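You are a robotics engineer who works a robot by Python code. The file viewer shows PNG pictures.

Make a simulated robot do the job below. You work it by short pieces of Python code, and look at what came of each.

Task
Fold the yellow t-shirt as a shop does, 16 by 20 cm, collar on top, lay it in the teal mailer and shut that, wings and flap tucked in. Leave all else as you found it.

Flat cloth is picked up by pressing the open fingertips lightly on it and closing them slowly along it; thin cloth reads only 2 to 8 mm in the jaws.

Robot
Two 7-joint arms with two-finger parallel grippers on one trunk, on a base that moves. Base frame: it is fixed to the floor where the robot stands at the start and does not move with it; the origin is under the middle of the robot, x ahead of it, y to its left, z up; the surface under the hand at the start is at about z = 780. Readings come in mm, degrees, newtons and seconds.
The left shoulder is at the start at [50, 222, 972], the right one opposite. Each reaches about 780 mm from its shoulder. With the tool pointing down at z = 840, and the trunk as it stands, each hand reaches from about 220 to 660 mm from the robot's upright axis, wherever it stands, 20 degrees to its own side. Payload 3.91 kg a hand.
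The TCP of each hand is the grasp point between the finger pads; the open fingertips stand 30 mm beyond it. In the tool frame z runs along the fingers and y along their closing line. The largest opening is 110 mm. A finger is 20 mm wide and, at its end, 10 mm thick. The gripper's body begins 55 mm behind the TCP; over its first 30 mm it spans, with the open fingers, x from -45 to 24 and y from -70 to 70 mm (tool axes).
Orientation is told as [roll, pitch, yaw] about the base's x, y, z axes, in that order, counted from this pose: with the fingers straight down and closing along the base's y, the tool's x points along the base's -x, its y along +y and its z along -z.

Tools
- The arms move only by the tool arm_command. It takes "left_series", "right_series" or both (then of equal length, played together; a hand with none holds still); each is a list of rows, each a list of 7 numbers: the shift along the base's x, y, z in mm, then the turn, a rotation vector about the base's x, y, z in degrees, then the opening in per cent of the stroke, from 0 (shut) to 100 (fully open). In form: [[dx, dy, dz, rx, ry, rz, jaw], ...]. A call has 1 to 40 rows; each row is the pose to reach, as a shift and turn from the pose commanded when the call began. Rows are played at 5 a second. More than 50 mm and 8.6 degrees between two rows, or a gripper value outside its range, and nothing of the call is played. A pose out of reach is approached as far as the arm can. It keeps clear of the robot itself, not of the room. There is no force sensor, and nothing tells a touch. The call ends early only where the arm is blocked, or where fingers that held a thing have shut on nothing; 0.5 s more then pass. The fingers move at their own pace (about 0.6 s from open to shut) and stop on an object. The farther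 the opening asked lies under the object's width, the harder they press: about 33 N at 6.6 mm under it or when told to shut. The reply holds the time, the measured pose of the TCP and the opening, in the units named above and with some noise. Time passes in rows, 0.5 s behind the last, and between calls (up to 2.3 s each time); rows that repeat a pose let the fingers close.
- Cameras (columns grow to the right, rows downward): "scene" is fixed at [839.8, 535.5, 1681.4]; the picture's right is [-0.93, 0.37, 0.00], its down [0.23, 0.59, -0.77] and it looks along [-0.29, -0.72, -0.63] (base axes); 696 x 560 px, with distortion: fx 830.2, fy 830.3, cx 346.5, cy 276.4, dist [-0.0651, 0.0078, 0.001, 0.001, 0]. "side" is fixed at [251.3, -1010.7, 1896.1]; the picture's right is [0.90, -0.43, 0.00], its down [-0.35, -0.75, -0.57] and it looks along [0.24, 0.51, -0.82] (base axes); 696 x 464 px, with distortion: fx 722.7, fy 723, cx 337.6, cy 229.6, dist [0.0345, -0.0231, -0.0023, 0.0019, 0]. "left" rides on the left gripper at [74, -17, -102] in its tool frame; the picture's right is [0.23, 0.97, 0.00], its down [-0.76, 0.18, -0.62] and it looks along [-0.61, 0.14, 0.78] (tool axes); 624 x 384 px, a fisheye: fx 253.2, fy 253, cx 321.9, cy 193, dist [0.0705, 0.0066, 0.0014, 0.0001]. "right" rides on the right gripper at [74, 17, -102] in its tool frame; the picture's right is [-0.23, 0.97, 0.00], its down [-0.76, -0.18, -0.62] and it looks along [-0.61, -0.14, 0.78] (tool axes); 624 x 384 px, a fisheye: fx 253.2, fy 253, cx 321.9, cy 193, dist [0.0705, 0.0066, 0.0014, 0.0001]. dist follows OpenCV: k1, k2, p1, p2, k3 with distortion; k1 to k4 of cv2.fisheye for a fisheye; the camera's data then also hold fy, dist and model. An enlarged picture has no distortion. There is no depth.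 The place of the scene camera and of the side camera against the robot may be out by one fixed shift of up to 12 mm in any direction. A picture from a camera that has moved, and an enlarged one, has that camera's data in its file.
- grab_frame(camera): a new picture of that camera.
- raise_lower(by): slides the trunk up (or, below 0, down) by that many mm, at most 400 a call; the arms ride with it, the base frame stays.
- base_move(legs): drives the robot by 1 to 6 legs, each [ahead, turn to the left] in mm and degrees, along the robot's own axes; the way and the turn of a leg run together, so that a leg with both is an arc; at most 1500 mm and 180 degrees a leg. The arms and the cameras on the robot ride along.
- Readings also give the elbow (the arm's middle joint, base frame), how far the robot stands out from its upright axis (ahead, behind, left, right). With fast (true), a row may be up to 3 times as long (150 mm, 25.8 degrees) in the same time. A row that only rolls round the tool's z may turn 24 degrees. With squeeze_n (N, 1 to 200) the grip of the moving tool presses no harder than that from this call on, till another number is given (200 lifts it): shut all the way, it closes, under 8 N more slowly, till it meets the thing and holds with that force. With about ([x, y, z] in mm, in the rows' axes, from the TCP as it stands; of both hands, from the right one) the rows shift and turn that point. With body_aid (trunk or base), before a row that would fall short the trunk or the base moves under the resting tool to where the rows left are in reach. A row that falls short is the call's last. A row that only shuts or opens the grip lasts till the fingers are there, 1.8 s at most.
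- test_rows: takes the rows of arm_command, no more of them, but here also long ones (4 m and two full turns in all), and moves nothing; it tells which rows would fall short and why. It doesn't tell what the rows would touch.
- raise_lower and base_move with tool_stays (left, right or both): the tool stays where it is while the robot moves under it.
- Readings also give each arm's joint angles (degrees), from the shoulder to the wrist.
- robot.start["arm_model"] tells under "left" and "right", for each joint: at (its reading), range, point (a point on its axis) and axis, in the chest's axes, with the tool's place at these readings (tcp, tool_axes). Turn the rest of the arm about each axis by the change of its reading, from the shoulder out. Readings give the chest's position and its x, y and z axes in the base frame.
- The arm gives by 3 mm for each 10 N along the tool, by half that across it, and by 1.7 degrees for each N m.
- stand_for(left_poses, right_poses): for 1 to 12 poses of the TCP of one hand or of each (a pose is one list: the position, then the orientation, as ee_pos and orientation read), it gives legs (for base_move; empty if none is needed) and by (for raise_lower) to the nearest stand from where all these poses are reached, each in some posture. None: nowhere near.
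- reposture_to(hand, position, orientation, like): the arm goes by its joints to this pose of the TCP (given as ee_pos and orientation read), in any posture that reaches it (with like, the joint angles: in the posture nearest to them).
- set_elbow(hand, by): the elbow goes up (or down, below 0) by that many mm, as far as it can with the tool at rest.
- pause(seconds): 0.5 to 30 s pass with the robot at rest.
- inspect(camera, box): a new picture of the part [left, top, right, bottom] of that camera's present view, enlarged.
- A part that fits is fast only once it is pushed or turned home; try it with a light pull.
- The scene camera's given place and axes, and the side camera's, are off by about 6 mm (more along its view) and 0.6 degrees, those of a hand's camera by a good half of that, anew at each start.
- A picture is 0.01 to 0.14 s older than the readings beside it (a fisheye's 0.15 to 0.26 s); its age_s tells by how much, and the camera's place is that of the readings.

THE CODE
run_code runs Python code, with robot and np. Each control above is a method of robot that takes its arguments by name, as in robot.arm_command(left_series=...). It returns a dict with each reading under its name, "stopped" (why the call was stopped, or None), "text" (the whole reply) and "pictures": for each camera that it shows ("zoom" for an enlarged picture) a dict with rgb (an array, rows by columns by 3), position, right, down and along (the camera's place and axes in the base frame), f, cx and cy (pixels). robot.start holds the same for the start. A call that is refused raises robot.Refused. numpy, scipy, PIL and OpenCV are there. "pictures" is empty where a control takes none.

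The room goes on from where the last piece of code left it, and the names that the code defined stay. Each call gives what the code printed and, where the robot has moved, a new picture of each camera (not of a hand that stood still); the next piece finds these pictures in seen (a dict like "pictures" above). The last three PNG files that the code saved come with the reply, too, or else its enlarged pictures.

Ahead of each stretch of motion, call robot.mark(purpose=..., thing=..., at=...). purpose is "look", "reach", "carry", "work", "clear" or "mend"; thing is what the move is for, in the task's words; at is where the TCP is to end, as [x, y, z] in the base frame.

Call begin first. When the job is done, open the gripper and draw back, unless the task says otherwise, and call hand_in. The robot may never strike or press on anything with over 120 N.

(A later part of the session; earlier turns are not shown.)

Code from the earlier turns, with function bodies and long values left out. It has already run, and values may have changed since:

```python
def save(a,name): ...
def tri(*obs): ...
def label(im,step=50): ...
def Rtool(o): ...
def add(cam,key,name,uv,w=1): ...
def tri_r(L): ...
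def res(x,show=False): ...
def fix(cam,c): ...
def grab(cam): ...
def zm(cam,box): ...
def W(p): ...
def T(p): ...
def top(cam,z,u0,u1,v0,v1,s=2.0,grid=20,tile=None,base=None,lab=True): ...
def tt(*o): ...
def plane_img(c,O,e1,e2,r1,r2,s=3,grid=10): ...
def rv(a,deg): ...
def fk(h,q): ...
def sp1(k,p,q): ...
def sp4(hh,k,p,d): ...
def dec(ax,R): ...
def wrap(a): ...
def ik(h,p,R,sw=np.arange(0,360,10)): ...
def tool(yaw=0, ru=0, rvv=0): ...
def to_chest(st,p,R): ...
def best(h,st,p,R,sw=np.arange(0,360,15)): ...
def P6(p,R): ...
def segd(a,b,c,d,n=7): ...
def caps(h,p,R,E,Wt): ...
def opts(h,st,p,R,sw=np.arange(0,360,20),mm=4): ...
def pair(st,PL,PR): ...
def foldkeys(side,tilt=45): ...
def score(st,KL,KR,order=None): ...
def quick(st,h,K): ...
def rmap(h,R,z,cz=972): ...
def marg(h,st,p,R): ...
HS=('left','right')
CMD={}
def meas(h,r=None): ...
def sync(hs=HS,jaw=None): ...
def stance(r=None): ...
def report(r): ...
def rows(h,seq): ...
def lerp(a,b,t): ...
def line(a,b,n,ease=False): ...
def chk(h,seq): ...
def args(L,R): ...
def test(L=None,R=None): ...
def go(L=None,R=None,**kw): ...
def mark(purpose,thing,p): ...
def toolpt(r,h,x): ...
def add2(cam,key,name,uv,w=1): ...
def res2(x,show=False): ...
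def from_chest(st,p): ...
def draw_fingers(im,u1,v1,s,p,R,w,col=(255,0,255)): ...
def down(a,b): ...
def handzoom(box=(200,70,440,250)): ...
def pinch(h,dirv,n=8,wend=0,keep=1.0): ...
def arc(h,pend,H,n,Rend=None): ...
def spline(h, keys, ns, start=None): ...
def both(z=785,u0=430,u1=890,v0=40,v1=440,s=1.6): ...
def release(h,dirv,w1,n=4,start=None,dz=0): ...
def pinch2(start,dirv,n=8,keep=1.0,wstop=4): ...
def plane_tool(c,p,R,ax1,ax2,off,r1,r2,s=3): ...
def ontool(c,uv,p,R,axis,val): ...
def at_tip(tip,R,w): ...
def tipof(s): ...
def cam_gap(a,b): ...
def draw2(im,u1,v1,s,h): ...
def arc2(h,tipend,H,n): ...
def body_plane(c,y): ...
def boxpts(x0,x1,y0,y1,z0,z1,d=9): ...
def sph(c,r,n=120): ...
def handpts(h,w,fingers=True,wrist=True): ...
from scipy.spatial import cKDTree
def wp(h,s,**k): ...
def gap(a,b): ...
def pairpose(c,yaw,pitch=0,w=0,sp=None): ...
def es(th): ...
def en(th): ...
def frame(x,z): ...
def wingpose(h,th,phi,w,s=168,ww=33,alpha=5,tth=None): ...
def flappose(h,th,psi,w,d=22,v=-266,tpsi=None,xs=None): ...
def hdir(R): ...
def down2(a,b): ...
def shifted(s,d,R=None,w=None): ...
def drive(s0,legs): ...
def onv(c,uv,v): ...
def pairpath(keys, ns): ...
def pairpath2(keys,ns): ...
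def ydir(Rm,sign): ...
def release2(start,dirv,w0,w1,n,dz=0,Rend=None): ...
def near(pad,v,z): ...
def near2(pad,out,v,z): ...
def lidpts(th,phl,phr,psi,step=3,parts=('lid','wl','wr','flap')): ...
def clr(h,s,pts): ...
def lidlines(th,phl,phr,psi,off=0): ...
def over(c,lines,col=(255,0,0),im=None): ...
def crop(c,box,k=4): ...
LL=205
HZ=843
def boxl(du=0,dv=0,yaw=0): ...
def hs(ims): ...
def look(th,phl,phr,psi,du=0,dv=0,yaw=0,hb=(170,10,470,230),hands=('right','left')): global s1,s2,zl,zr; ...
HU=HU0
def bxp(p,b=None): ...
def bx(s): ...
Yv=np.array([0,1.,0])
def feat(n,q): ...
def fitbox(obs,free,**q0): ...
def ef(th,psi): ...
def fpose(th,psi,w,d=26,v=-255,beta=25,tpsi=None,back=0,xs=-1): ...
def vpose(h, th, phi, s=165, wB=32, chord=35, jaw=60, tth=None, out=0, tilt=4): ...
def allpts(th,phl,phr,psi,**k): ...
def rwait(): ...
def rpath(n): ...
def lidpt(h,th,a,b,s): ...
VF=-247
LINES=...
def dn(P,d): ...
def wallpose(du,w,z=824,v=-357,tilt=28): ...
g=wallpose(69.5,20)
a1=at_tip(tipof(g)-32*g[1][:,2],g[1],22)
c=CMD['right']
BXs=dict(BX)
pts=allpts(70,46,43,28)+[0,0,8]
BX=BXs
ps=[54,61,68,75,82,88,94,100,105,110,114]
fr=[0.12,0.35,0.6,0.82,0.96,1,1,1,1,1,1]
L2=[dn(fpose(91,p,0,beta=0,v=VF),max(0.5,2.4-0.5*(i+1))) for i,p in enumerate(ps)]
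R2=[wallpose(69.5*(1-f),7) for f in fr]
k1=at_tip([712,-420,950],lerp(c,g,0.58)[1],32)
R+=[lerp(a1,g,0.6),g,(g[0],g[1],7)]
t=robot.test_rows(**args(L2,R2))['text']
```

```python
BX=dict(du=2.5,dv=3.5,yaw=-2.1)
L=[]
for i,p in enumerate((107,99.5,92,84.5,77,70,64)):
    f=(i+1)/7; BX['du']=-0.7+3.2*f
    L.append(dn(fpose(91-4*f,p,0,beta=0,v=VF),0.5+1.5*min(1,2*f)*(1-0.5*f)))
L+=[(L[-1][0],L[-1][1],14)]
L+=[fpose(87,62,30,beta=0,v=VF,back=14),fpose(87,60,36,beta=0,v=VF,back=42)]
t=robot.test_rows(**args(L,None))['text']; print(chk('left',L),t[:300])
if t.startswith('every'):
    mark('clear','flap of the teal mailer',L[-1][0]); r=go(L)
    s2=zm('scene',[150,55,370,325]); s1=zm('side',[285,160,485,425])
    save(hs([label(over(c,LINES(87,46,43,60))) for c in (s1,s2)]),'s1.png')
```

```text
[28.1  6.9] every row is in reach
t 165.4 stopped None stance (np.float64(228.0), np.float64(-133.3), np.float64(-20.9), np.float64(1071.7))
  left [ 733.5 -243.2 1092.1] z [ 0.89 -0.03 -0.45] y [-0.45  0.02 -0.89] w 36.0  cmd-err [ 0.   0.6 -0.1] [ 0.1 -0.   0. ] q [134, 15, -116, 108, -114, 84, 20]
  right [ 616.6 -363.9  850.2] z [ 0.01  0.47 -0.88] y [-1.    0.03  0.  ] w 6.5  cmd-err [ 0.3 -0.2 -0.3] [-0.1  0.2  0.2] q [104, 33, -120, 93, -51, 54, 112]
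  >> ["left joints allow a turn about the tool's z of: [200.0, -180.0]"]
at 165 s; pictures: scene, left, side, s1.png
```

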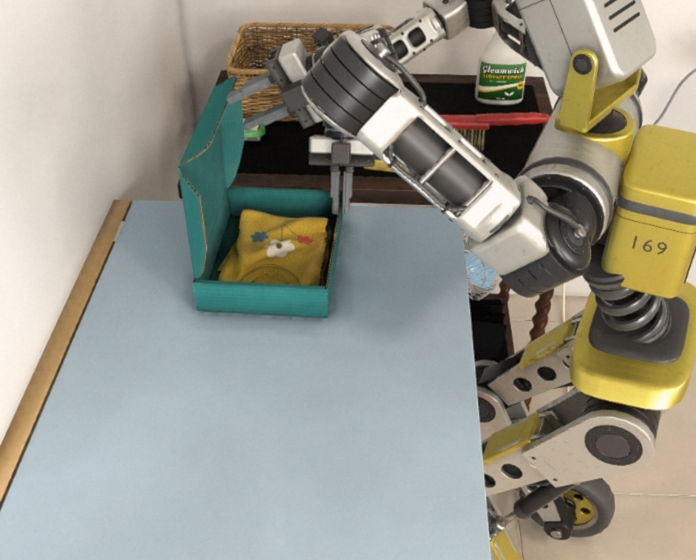

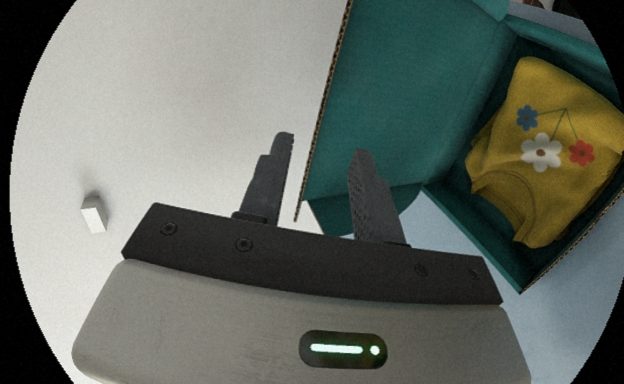

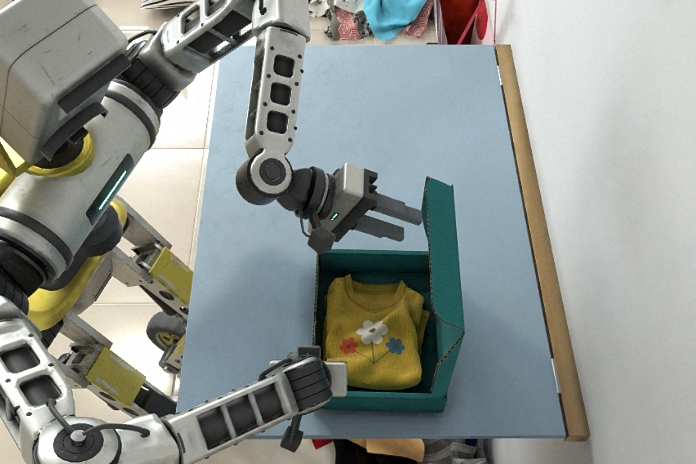

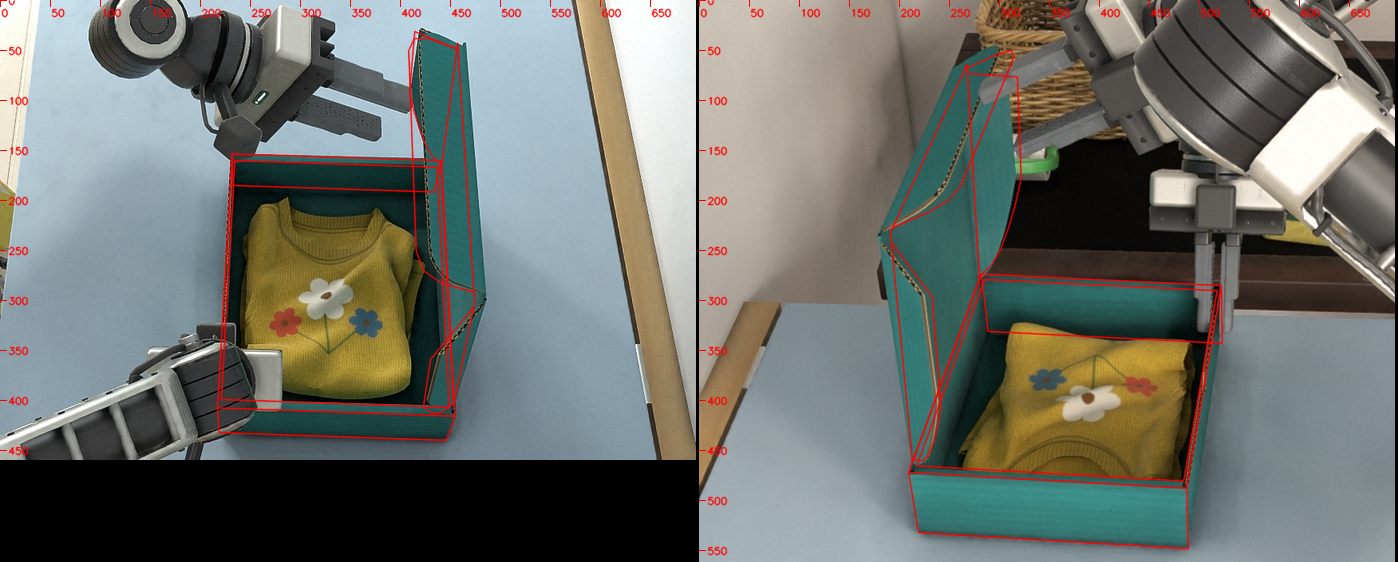

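```python
s2=zm('scene',[165,65,275,205]); s3=zm('scene',[170,170,360,325]); s1=zm('side',[400,285,490,420]); s4=zm('side',[400,160,490,270])
save(hs([label(s2['rgb']),label(s3['rgb'])]),'s1.png'); save(hs([label(s1['rgb']),label(s4['rgb'])]),'s2.png')
```

```text
at 165 s; pictures: s1.png, s2.png
```

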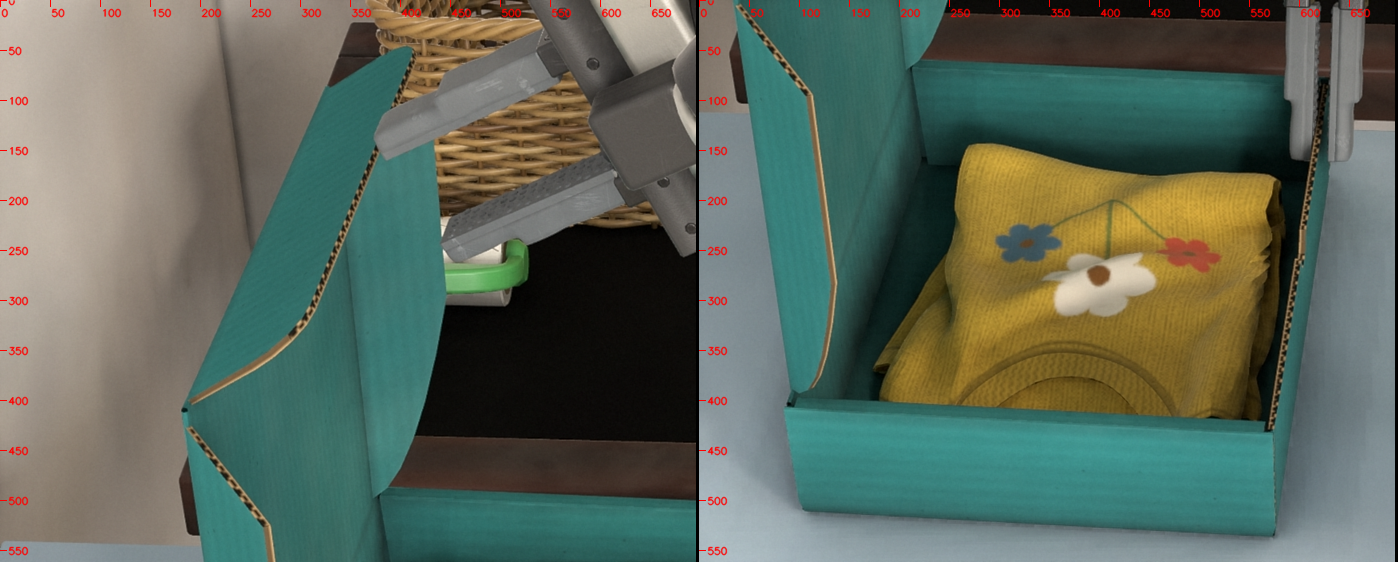

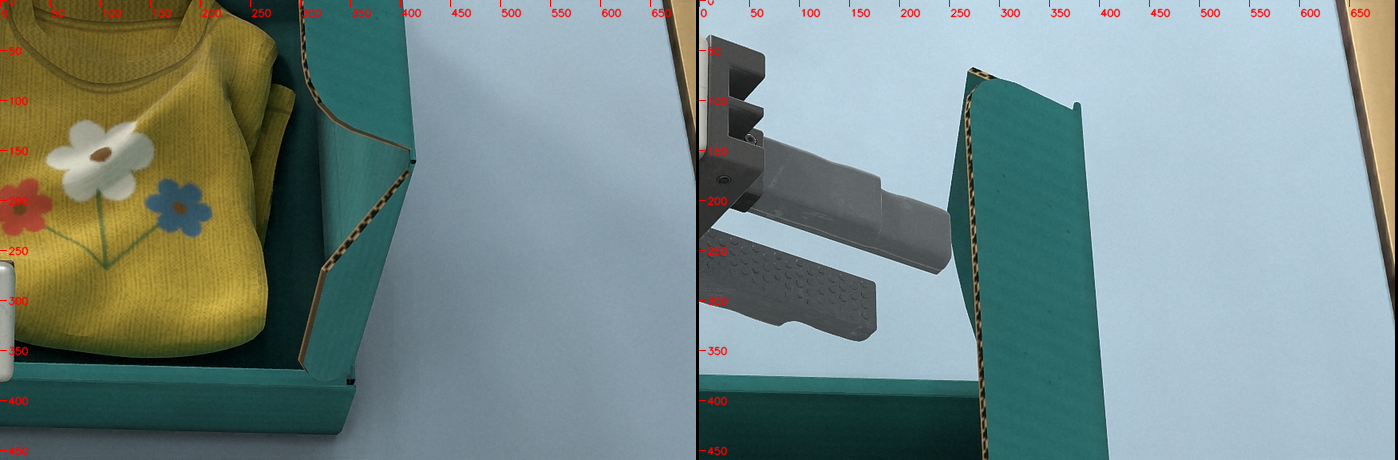

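```python
obs=[(s3,'BL',(786-699,407)),(s3,'FL',(1273-699,432)),(s3,'FLb',(1275-699,535)),(s3,'BLb',(803-699,510)),(s3,'wlo',(810-699,95)),(s3,'wlk',(833-699,281)),
     (s2,'wlr',(189,428)),(s2,'wlo',(267,525)),(s2,'fl',(191,404)),(s2,'fL',(308,312)),(s2,'fR',(413,55)),
     (s1,'wrr',(409,169)),(s1,'wro',(324,270)),(s1,'wrk',(302,360)),(s1,'fr',(409,150)),(s1,'BR',(355,388)),(s1,'BRb',(342,434)),(s1,'fR',(305,75)),(s4,'wlo',(971-699,69)),(s4,'fL',(968-699,99))]
q=fitbox(obs,['du','dv','yaw','th','phl','phr','psi'],th=88,phl=46,phr=44,psi=55)
```

```text
{'du': 3.0, 'dv': 4.5, 'yaw': -1.5, 'th': 89.0, 'phl': 45.4, 'phr': 44.6, 'psi': 56.7} [[-0.4, 0.3], [-0.3, 0.1], [0.2, 1.4], [-0.2, 1.4], [-0.1, -0.3], [0.0, -0.1], [0.5, -1.3], [0.2, 0.0], [-0.5, -2.0], [1.9, -2.2], [0.9, -0.1], [0.1, 1.4], [0.1, 0.2], [-0.1, -0.2], [1.5, -0.1], [0.7, -0.8], [-1.3, -0.0], [0.6, -3.7], [-0.1, -0.7], [-0.0, 3.2]]
at 165 s; pictures: none, as the robot has not moved
```

```python
BX=dict(du=3.0,dv=4.5,yaw=-1.5); VX={'left':1,'right':-1}; PSI=56
def vp(h,th,phi,tth,out=0,s=170,back=0,jaw=66,chord=40,wB=32,tilt=4):
    P=vpose(h,th,phi,s=s,wB=wB,chord=chord,jaw=jaw,tth=tth,out=out,tilt=tilt); return (P[0]-back*P[1][:,2],P[1],P[2])
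def fingers(h,s):
    # clearance of each finger and the body
    P=handpts(h,s[2]); f=P[:,2]>-54.9; Pw=np.array(s[0])+P@s[1].T
    sgB=np.sign(s[1][:,1]@((1 if h=='left' else -1)*Yv))
    return Pw[f&(P[:,1]*sgB<0)],Pw[f&(P[:,1]*sgB>0)],Pw[~f]
def clr3(h,s,pts):
    t=cKDTree(pts); return [round(float(t.query(x)[0].min())-1.5,1) for x in fingers(h,s)]
st=stance()
KP=[(89,45,70,8,45),(89,45,70,8,0),(89,45,70,0,0),(84,65,70,0,0),(76,93,69,0,0),(60,93,64,0,0),(45,93,58,0,0),(30,93,54,0,0),(18,93,50,0,0)]
for th,ph,tth,out,back in KP:
    pts=allpts(th,ph,ph,PSI); o=[]
    for h in HS:
        P=vp(h,th,ph,tth,out,back=back); o+=[clr3(h,P,pts),[round(marg(h,(st[0],st[1],st[2],st[3]+dz),*P[:2])) for dz in (0,60)]]
    print(th,ph,tth,o,round(gap(vp('left',th,ph,tth,out,back=back),vp('right',th,ph,tth,out,back=back))))
```

```text
89 45 70 [[23.6, 28.8, 64.4], [32, 31], [23.6, 28.8, 64.9], [-9, 26]] 159
89 45 70 [[13.7, 5.5, 23.1], [32, 36], [13.7, 5.5, 24.1], [-9, 23]] 153
89 45 70 [[8.7, -1.1, 20.4], [32, 36], [8.7, -1.1, 21.3], [18, 25]] 142
84 65 70 [[4.3, -0.4, 20.3], [31, 37], [4.4, -0.4, 20.5], [27, 31]] 127
76 93 69 [[4.4, 0.2, 20.2], [31, 38], [4.6, 0.2, 20.4], [34, 37]] 98
60 93 64 [[9.1, 0.2, 22.0], [34, 32], [9.0, 0.2, 22.6], [45, 47]] 98
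45 93 58 [[8.8, 0.2, 26.9], [23, 21], [8.7, 0.2, 27.5], [43, 42]] 98
30 93 54 [[6.8, 0.2, 33.6], [15, 15], [6.7, 0.2, 34.2], [33, 33]] 98
18 93 50 [[4.5, 0.2, 36.8], [11, 14], [4.3, 0.2, 37.0], [28, 29]] 98
at 165 s; pictures: none, as the robot has not moved
```

```python
def stop_pose(tilt=20,w=80,v=-264,out=0,depth=20,xs=-1):
    t=np.radians(tilt); z=np.array([np.sin(t),0,-np.cos(t)]); n=np.array([np.cos(t),0,np.sin(t)])
    tip=np.array([830,v,843])+depth*z+(10+out)*n
    return bx(at_tip(tip,frame(xs*n,z),w))
def fblock(th,psi,tilt=25,jaw=44,d=32,v=-275,out=0):
    # near finger's pad edge on the flap's outer face; far finger over the lid
    t=np.radians(tilt); z=np.array([np.sin(t),0,-np.cos(t)]); y=np.array([np.cos(t),0,np.sin(t)])
    B=np.array([HU,v,HZ])+LL*es(th)+d*ef(th,psi)+(1.5+out)*ef(th,psi-90)
    return bx(at_tip(B+jaw/2*y,frame(-Yv,z),jaw))
for dz in (0,40,60):
    s_=(st[0],st[1],st[2],st[3]+dz)
    print(dz,'stop',[round(marg('left',s_,*stop_pose(tilt=t,xs=xs)[:2])) for t in (15,25) for xs in (-1,1)],'front',[round(marg('right',s_,*fblock(*a)[:2])) for a in ((18,56,10),(18,100,25),(10,95,25),(0,90,20))],
      'left end',[round(marg('left',s_,*vp('left',18,93,t)[:2])) for t in (40,50,60,70)],'right start',[round(marg('right',s_,*vp('right',89,45,t,8,back=45)[:2])) for t in (62,66,70)])
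o=[k for k in ik('left',*to_chest(st,*vp('left',18,93,50)[:2]),sw=np.arange(0,360,12)) if k[1][5]>0]; o.sort(key=lambda k:-k[0]); print(o[0][1].round())
for tth in (60,64): print(tth,clr3('right',vp('right',89,45,tth,0),allpts(89,45,45,PSI)),clr3('right',vp('right',84,65,tth,0),allpts(84,65,65,PSI)),clr3('right',vp('right',76,93,tth,0),allpts(76,93,93,PSI)))
```

```text
0 stop [34, 34, 38, 38] front [22, 16, 16, 20] left end [7, 11, 17, 24] right start [33, 27, -9]
40 stop [33, 33, 37, 37] front [18, 17, 17, 21] left end [9, 13, 18, 24] right start [36, 31, 24]
60 stop [32, 32, 36, 36] front [18, 18, 18, 22] left end [11, 14, 18, 25] right start [37, 32, 26]
[ 118.   32. -122.  133. -122.   78.  -16.]
60 [5.2, -0.8, 20.5] [1.0, -0.6, 22.1] [0.4, 0.2, 20.5]
64 [5.9, -1.0, 19.9] [1.6, -0.9, 21.3] [1.7, 0.2, 20.1]
at 165 s; pictures: none, as the robot has not moved
```

```python
def vq(h,th,phi,out=0,back=0,s=170,tth=63,jaw=68): return vp(h,th,phi,tth,out,s=s,back=back,jaw=jaw,wB=30,tilt=6)
pts=allpts(89,45,45,PSI)
sl=vq('left',89,45,out=11); sr=vq('right',89,45,out=11)
c=CMD['left']
k1=at_tip([762,-178,1112],lerp(c,sl,0.55)[1],56); k2=vq('left',89,45,out=16,back=58)
L=[c]+spline('left',[k1,k2,sl],[5,4,3])
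c=CMD['right']
r0=(c[0],c[1],20); r1=at_tip(tipof(c)-36*c[1][:,2],lerp(c,sr,0.12)[1],28)
r2=at_tip([722,-455,965],lerp(c,sr,0.62)[1],55); r3=at_tip(tipof(sr)+[-6,-56,18],lerp(c,sr,0.93)[1],68)
R=[r0]+spline('right',[r1,r2,r3,sr],[2,4,3,3],start=r0)
print(len(L),len(R),chk('left',L),chk('right',R),tipof(sl),tipof(sr))
print([clr('left',s,pts) for s in L]); print([clr('right',s,pts) for s in R]); print([round(gap(a,b)) for a,b in zip(L,R)])
def closing(h):
    a=[vq(h,88.5,48,out=2),vq(h,87,60),vq(h,85,72),vq(h,82.5,84),vq(h,79,93),vq(h,74,96,s=169.6),vq(h,68,96,s=169.2),vq(h,62,96,s=169),vq(h,56,96,s=169)]
    b=[vq(h,th,96,s=169,tth=t) for th,t in ((51,63),(45,62.5),(38.5,62),(32,61.5),(26,61),(21,60.5),(18,60))]
    return a,b
La,Lb=closing('left'); Ra,Rb=closing('right')
for P,th,ph in zip(Ra+Rb,(88.5,87,85,82.5,79,74,68,62,56,51,45,38.5,32,26,21,18),(48,60,72,84,93)+(96,)*11): print(th,clr3('right',P,allpts(th,ph,ph,PSI)),end='; ')
print(); print(robot.test_rows(**args(L+La+Lb,R+Ra+Rb))['text'][:400])
```

```text
13 13 [27.7  6.7] [54.1  8.4] [ 844.79745396 -131.50336214 1027.98487566] [ 837.77983972 -399.49523791 1027.98487566]
[23.9, 33.8, 36.5, 39.5, 41.3, 41.4, 34.1, 26.8, 33.5, 34.0, 27.6, 14.7, 6.9]
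[118.7, 120.5, 119.6, 109.9, 89.9, 69.4, 39.2, 3.4, 28.7, 40.4, 35.2, 23.4, 6.9]
[122, 133, 145, 154, 172, 195, 211, 222, 232, 235, 222, 197, 162]
88.5 [8.7, -0.3, 20.7]; 87 [4.9, -0.8, 21.8]; 85 [3.1, -0.1, 22.1]; 82.5 [2.5, 0.1, 21.4]; 79 [2.9, 0.1, 20.3]; 74 [5.4, 0.0, 20.1]; 68 [8.7, 0.0, 19.4]; 62 [12.0, 0.1, 21.1]; 56 [12.6, 0.1, 24.1]; 51 [12.4, 0.1, 27.6]; 45 [11.9, 0.1, 31.3]; 38.5 [10.8, 0.1, 34.6]; 32 [9.3, 0.1, 37.0]; 26 [7.6, 0.1, 37.9]; 21 [5.9, 0.1, 37.6]; 18 [4.7, 0.1, 37.6]; 
every row is in reach
at 165 s; pictures: scene, side
```

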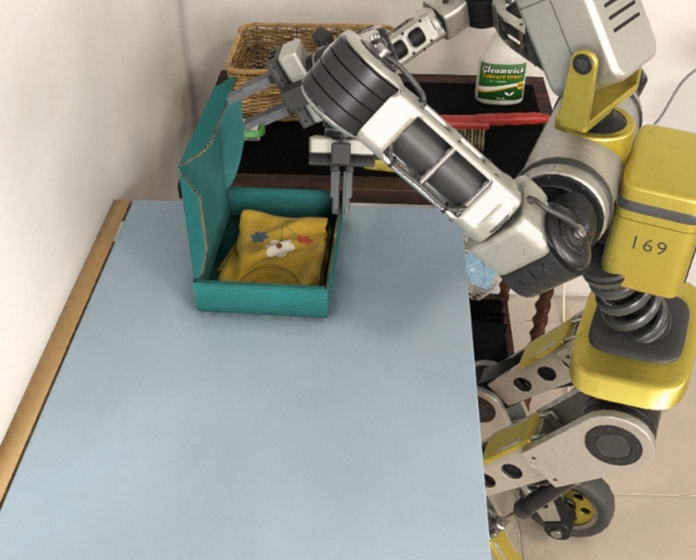

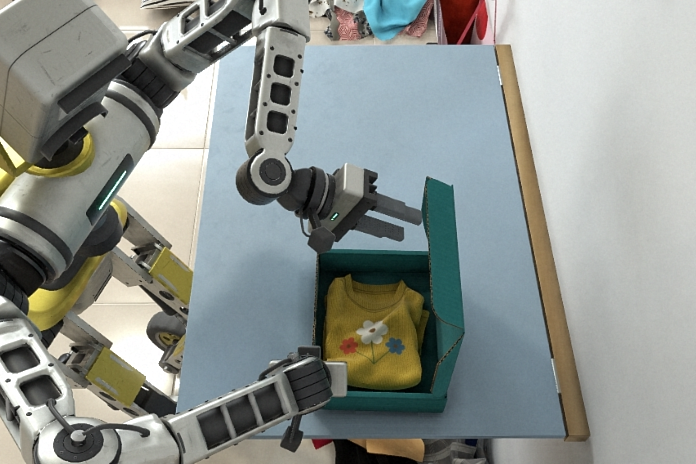

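```python
c=CMD['left']
k1=at_tip([762,-178,1112],lerp(c,sl,0.55)[1],56); k2=vq('left',89,45,out=16,back=58)
L=[c]+spline('left',[k1,k2,sl],[6,4,4])
c=CMD['right']
r2=at_tip([716,-476,968],lerp(c,sr,0.62)[1],52); r3=at_tip(tipof(sr)+[-6,-68,22],lerp(c,sr,0.93)[1],66)
R=[r0]+spline('right',[r1,r2,r3,sr],[2,5,4,3],start=r0)
print(len(L),len(R),chk('left',L),chk('right',R))
fine=lambda h,S_:[lerp(a,b,t) for a,b in zip([CMD[h]]+S_[:-1],S_) for t in (0.33,0.67,1)]
cl=[clr('left',s,pts) for s in fine('left',L)]; cr=[clr('right',s,pts) for s in fine('right',R)]; print(cl[::2],cr[::2])
t=robot.test_rows(**args(L+La+Lb,R+Ra+Rb))['text']; print(t[:300])
if t.startswith('every') and min(cl+cr)>6 and chk('right',R)[0]<50:
    mark('reach','wings and lid of the teal mailer',sr[0]); r=go(L,R)
    zr=zm('right',(170,30,470,250)); zl=zm('left',(170,30,470,250)); s2=zm('scene',[140,95,340,325]); s1=zm('side',[330,160,530,425])
    save(hs([over(c,LINES(89,45,45,PSI)[:4]) for c in (zr,zl)]),'ov.png'); save(hs([over(c,LINES(89,45,45,PSI)) for c in (s1,s2)]),'s1.png')
```

```text
15 15 [28.2  6.7] [44.5  6.7]
[23.9, 23.9, 30.8, 34.0, 35.7, 37.4, 39.0, 40.5, 41.2, 41.5, 41.4, 35.7, 30.1, 25.8, 28.0, 36.7, 34.0, 31.3, 26.6, 20.3, 14.9, 11.8, 6.9] [118.7, 118.7, 120.1, 120.2, 119.6, 115.4, 109.3, 102.0, 93.2, 85.3, 76.3, 62.7, 47.5, 31.3, 22.1, 33.9, 47.7, 49.6, 47.5, 41.6, 29.6, 20.9, 6.9]
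every row is in reach
t 169.2 stopped None stance (np.float64(227.7), np.float64(-133.4), np.float64(-20.9), np.float64(1071.7))
  left [ 831.1 -127.9 1054.8] z [ 0.45 -0.11 -0.89] y [-0.52  0.77 -0.36] w 67.7  cmd-err [-0.2  0.1  0.2] [0.2 0.2 0.2] q [126, 38, -115, 87, -84, 73, -76]
  right [ 823.9 -402.  1054.3] z [ 0.46  0.09 -0.89] y [-0.56 -0.75 -0.36] w 66.2  cmd-err [-0.3  0.3 -0.3] [-0.2 -0.1 -0.1] q [112, 4, -110, 38, -62, 69, 52]
  >> ["left joints allow a turn about the tool's z of: [90.0, -250.0]", "right joints allow a turn about the tool's z of: [120.0, -220.0]"]
at 169 s; pictures: scene, right, left, side, ov.png, s1.png
```

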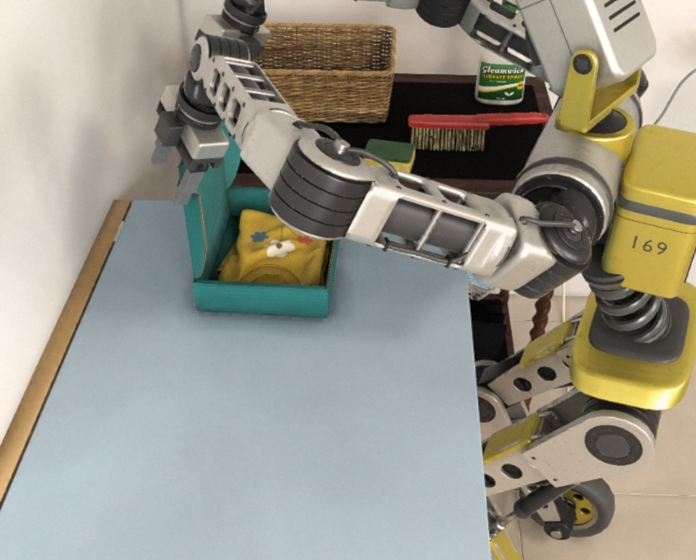

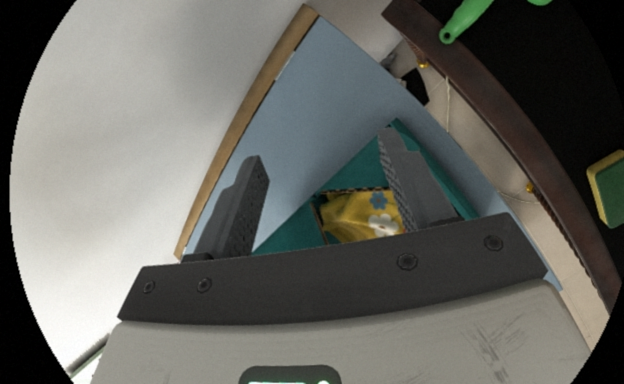

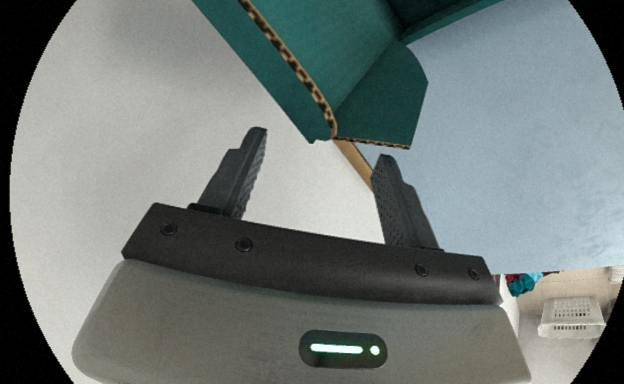

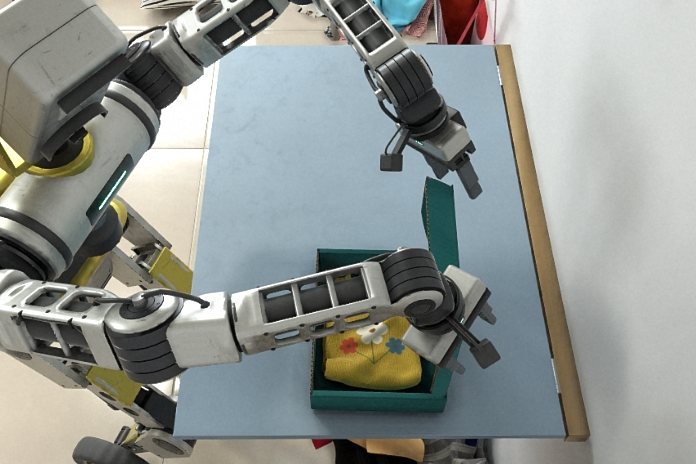

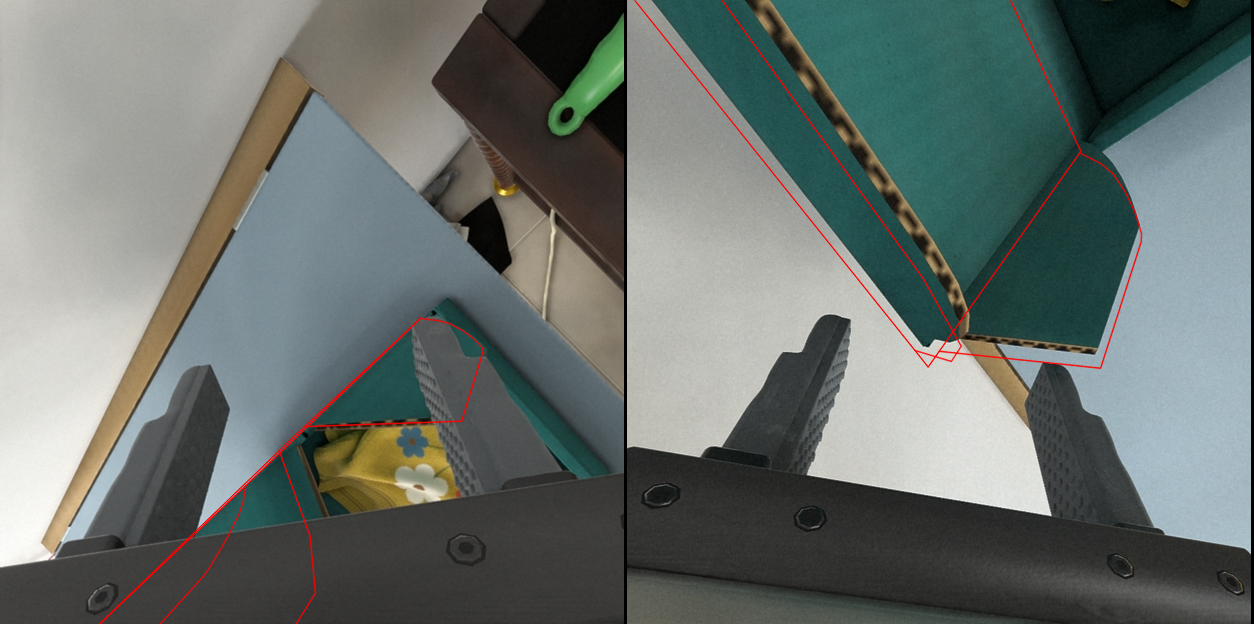

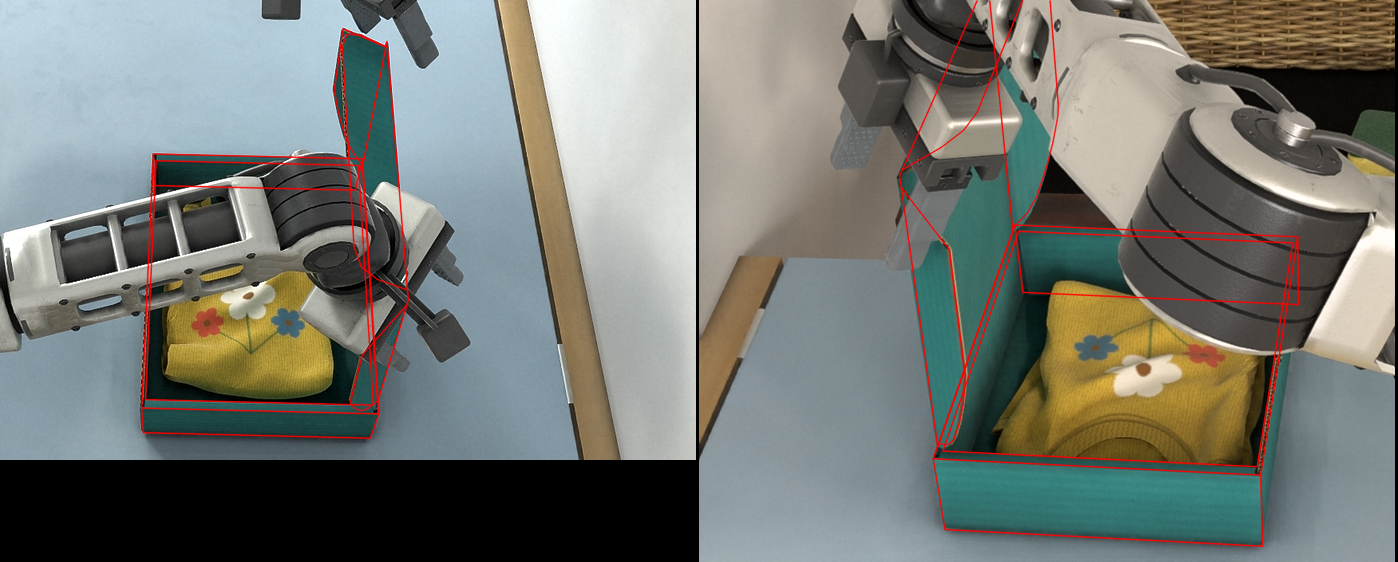

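```python
def fingl(h):
    p,Rm,w=meas(h); out=[]
    for s in (-1,1):
        y0,y1=s*w/2,s*(w/2+10)
        q=np.array([[-10,y0,30],[10,y0,30],[10,y1,30],[-10,y1,30],[-10,y0,30]]); out.append(p+q@Rm.T)
        for x in (-10,10): out.append(p+np.array([[x,y0,30],[x,y0,-50]])@Rm.T)
    return out
a=zm('side',[410,140,510,215]); b=zm('side',[420,290,520,385]); c_=zm('scene',[135,120,235,215])
FL_=fingl('left')+fingl('right')
ims=[over(x,FL_,col=(255,255,0),im=over(x,LINES(89,45,45,PSI)[:4])) for x in (a,b,c_)]
save(hs(ims[:2]),'s1.png'); save(ims[2],'s2.png')
```

```text
at 169 s; pictures: s1.png, s2.png
```

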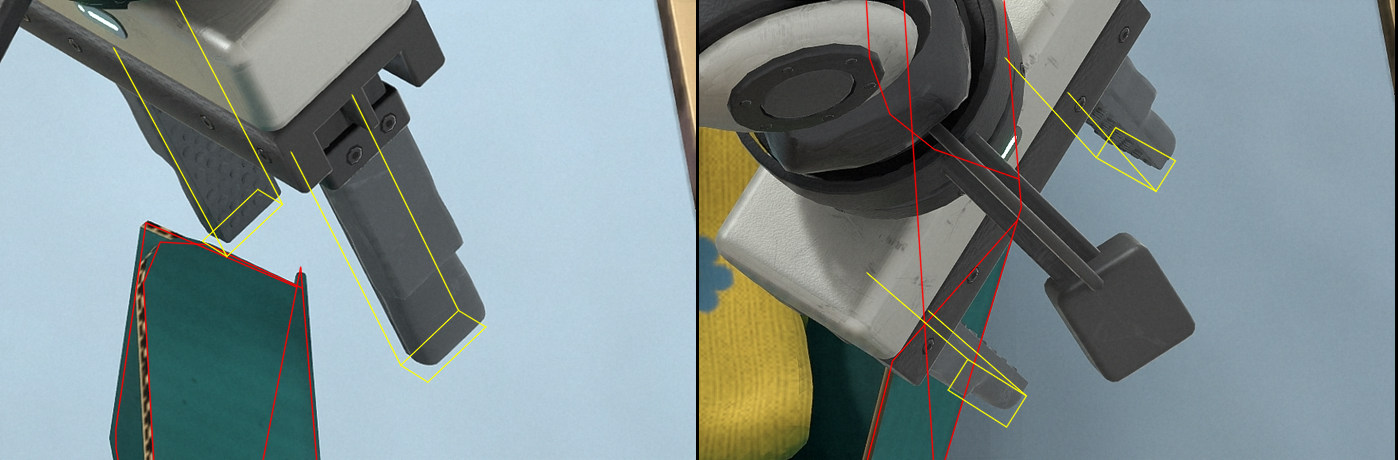

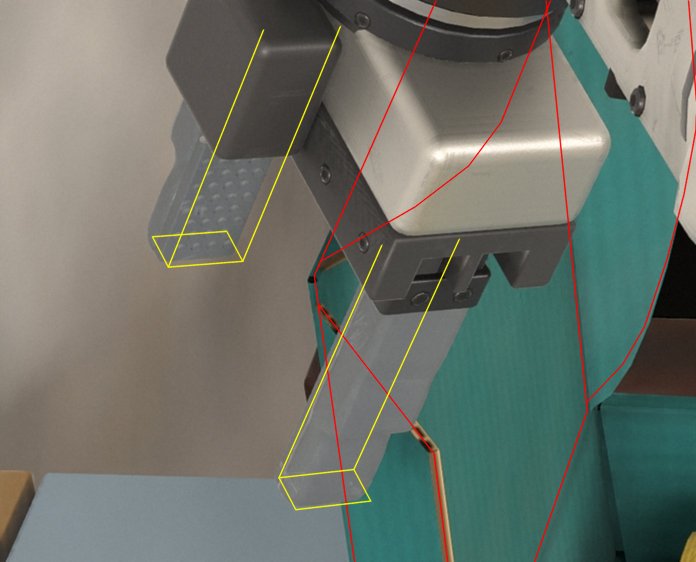

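```python
BX=dict(du=3.0,dv=2.3,yaw=-1.5)
La,Lb=closing('left'); Ra,Rb=closing('right')
t=robot.test_rows(**args(La+Lb,Ra+Rb))['text']; print(t[:300],chk('left',La),chk('right',Ra))
def views(th,phl,phr,psi,hb=(170,30,470,250),hands=True):
    global zr,zl,s1,s2
    if hands:
        zr=zm('right',hb); zl=zm('left',hb); save(hs([over(c,LINES(th,phl,phr,psi)[:6]) for c in (zr,zl)]),'ov.png')
    s2=zm('scene',[180,130,380,325]); s1=zm('side',[285,200,485,425])
    save(hs([label(over(c,LINES(th,phl,phr,psi))) for c in (s1,s2)]),'s1.png')
if t.startswith('every'):
    mark('work','wings and lid of the teal mailer',Ra[-1][0]); r=go(La,Ra)
    views(56,96,96,PSI)
```

```text
every row is in reach [18.1  0. ] [18.1  0. ]
t 171.4 stopped None stance (np.float64(227.5), np.float64(-133.4), np.float64(-20.9), np.float64(1071.7))
  left [ 725.5 -158.4 1008.9] z [ 0.45 -0.11 -0.89] y [-0.52  0.78 -0.36] w 68.0  cmd-err [-1.   0.8  0.8] [ 0.4 -0.1  0.1] q [129, 38, -117, 112, -89, 72, -51]
  right [ 720.1 -371.3 1009.1] z [ 0.46  0.09 -0.89] y [-0.56 -0.75 -0.36] w 67.0  cmd-err [-0.9 -1.2  1. ] [-0.4 -0.1 -0.1] q [122, 22, -116, 87, -72, 56, 80]
  >> ["left joints allow a turn about the tool's z of: [120.0, -220.0]", "right joints allow a turn about the tool's z of: [110.0, -250.0]"]
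at 171 s; pictures: scene, right, left, side, ov.png, s1.png
```

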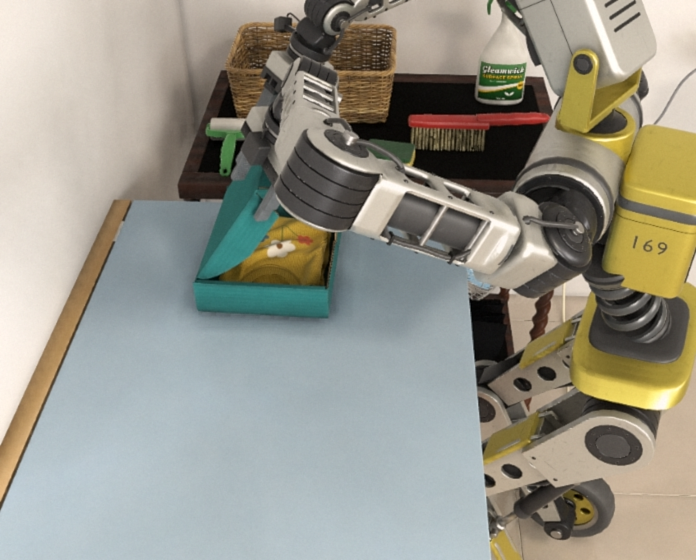

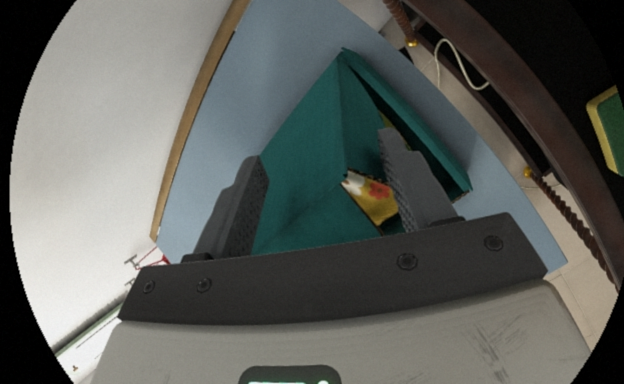

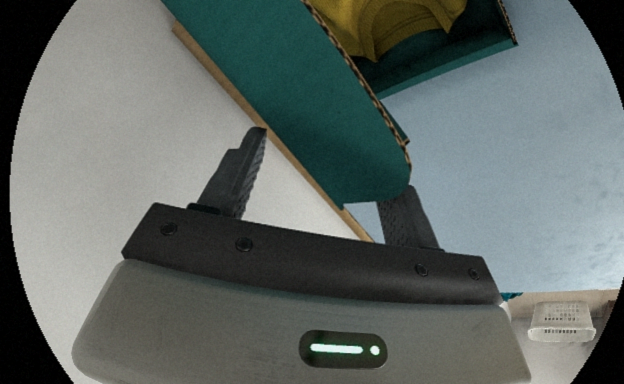

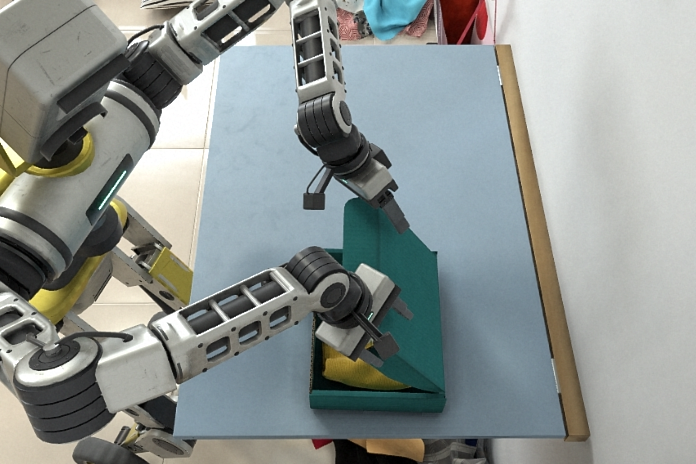

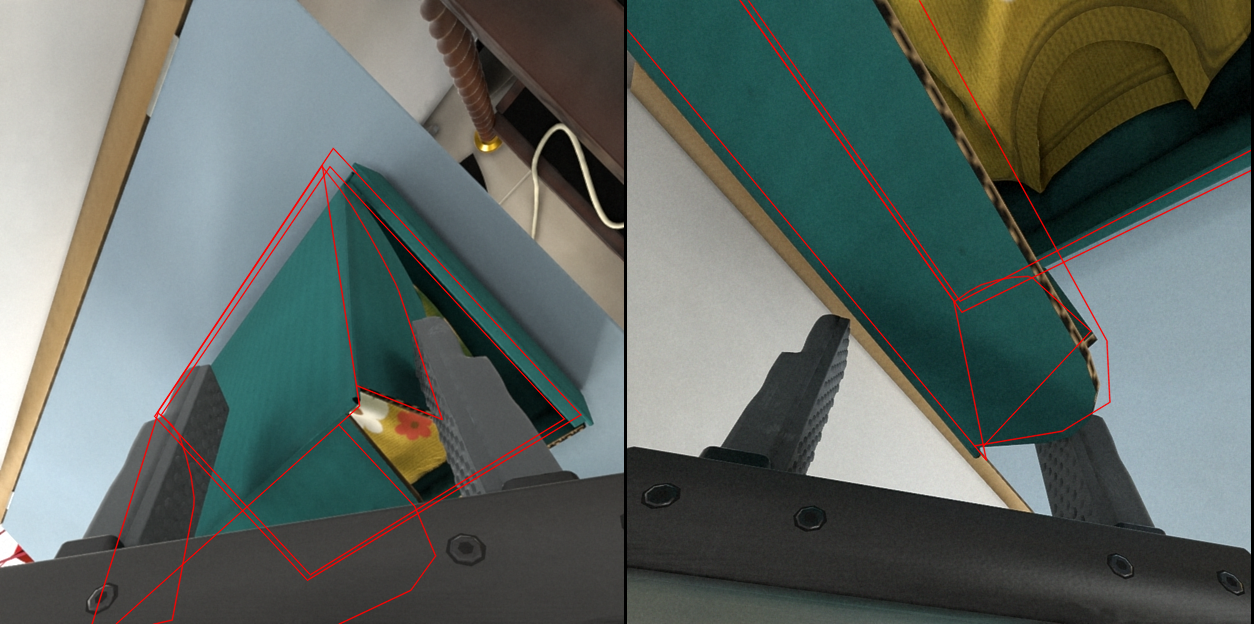

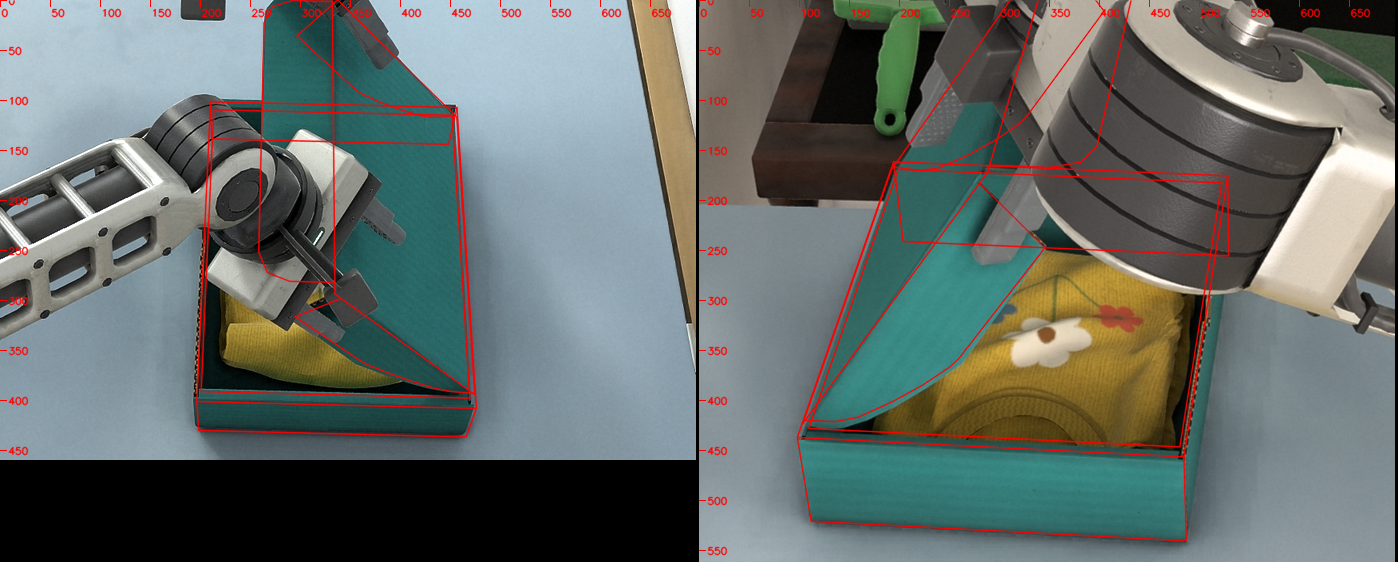

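```python
t=robot.test_rows(**args(Lb,Rb))['text']; print(t[:300],chk('left',Lb),chk('right',Rb))
if t.startswith('every'):
    mark('work','wings and lid of the teal mailer',Rb[-1][0]); r=go(Lb,Rb)
    views(18,96,96,PSI)
```

```text
every row is in reach [19.6  0.5] [19.6  0.5]
t 173.3 stopped None stance (np.float64(227.7), np.float64(-133.2), np.float64(-20.9), np.float64(1071.3))
  left [ 673.2 -156.8  909.8] z [ 0.49 -0.11 -0.86] y [-0.5   0.78 -0.39] w 68.0  cmd-err [-0.5  1.   0.7] [0.2 0.  0.1] q [122, 35, -124, 127, -110, 68, -27]
  right [ 666.9 -369.2  909.7] z [ 0.5   0.09 -0.86] y [-0.53 -0.75 -0.39] w 66.6  cmd-err [-1.2 -0.6  0.6] [-0.4 -0.   0.1] q [119, 28, -125, 108, -97, 42, 102]
  >> ["left joints allow a turn about the tool's z of: [150.0, -210.0]", "right joints allow a turn about the tool's z of: [70.0, -270.0]"]
at 173 s; pictures: scene, right, left, side, ov.png, s1.png
```

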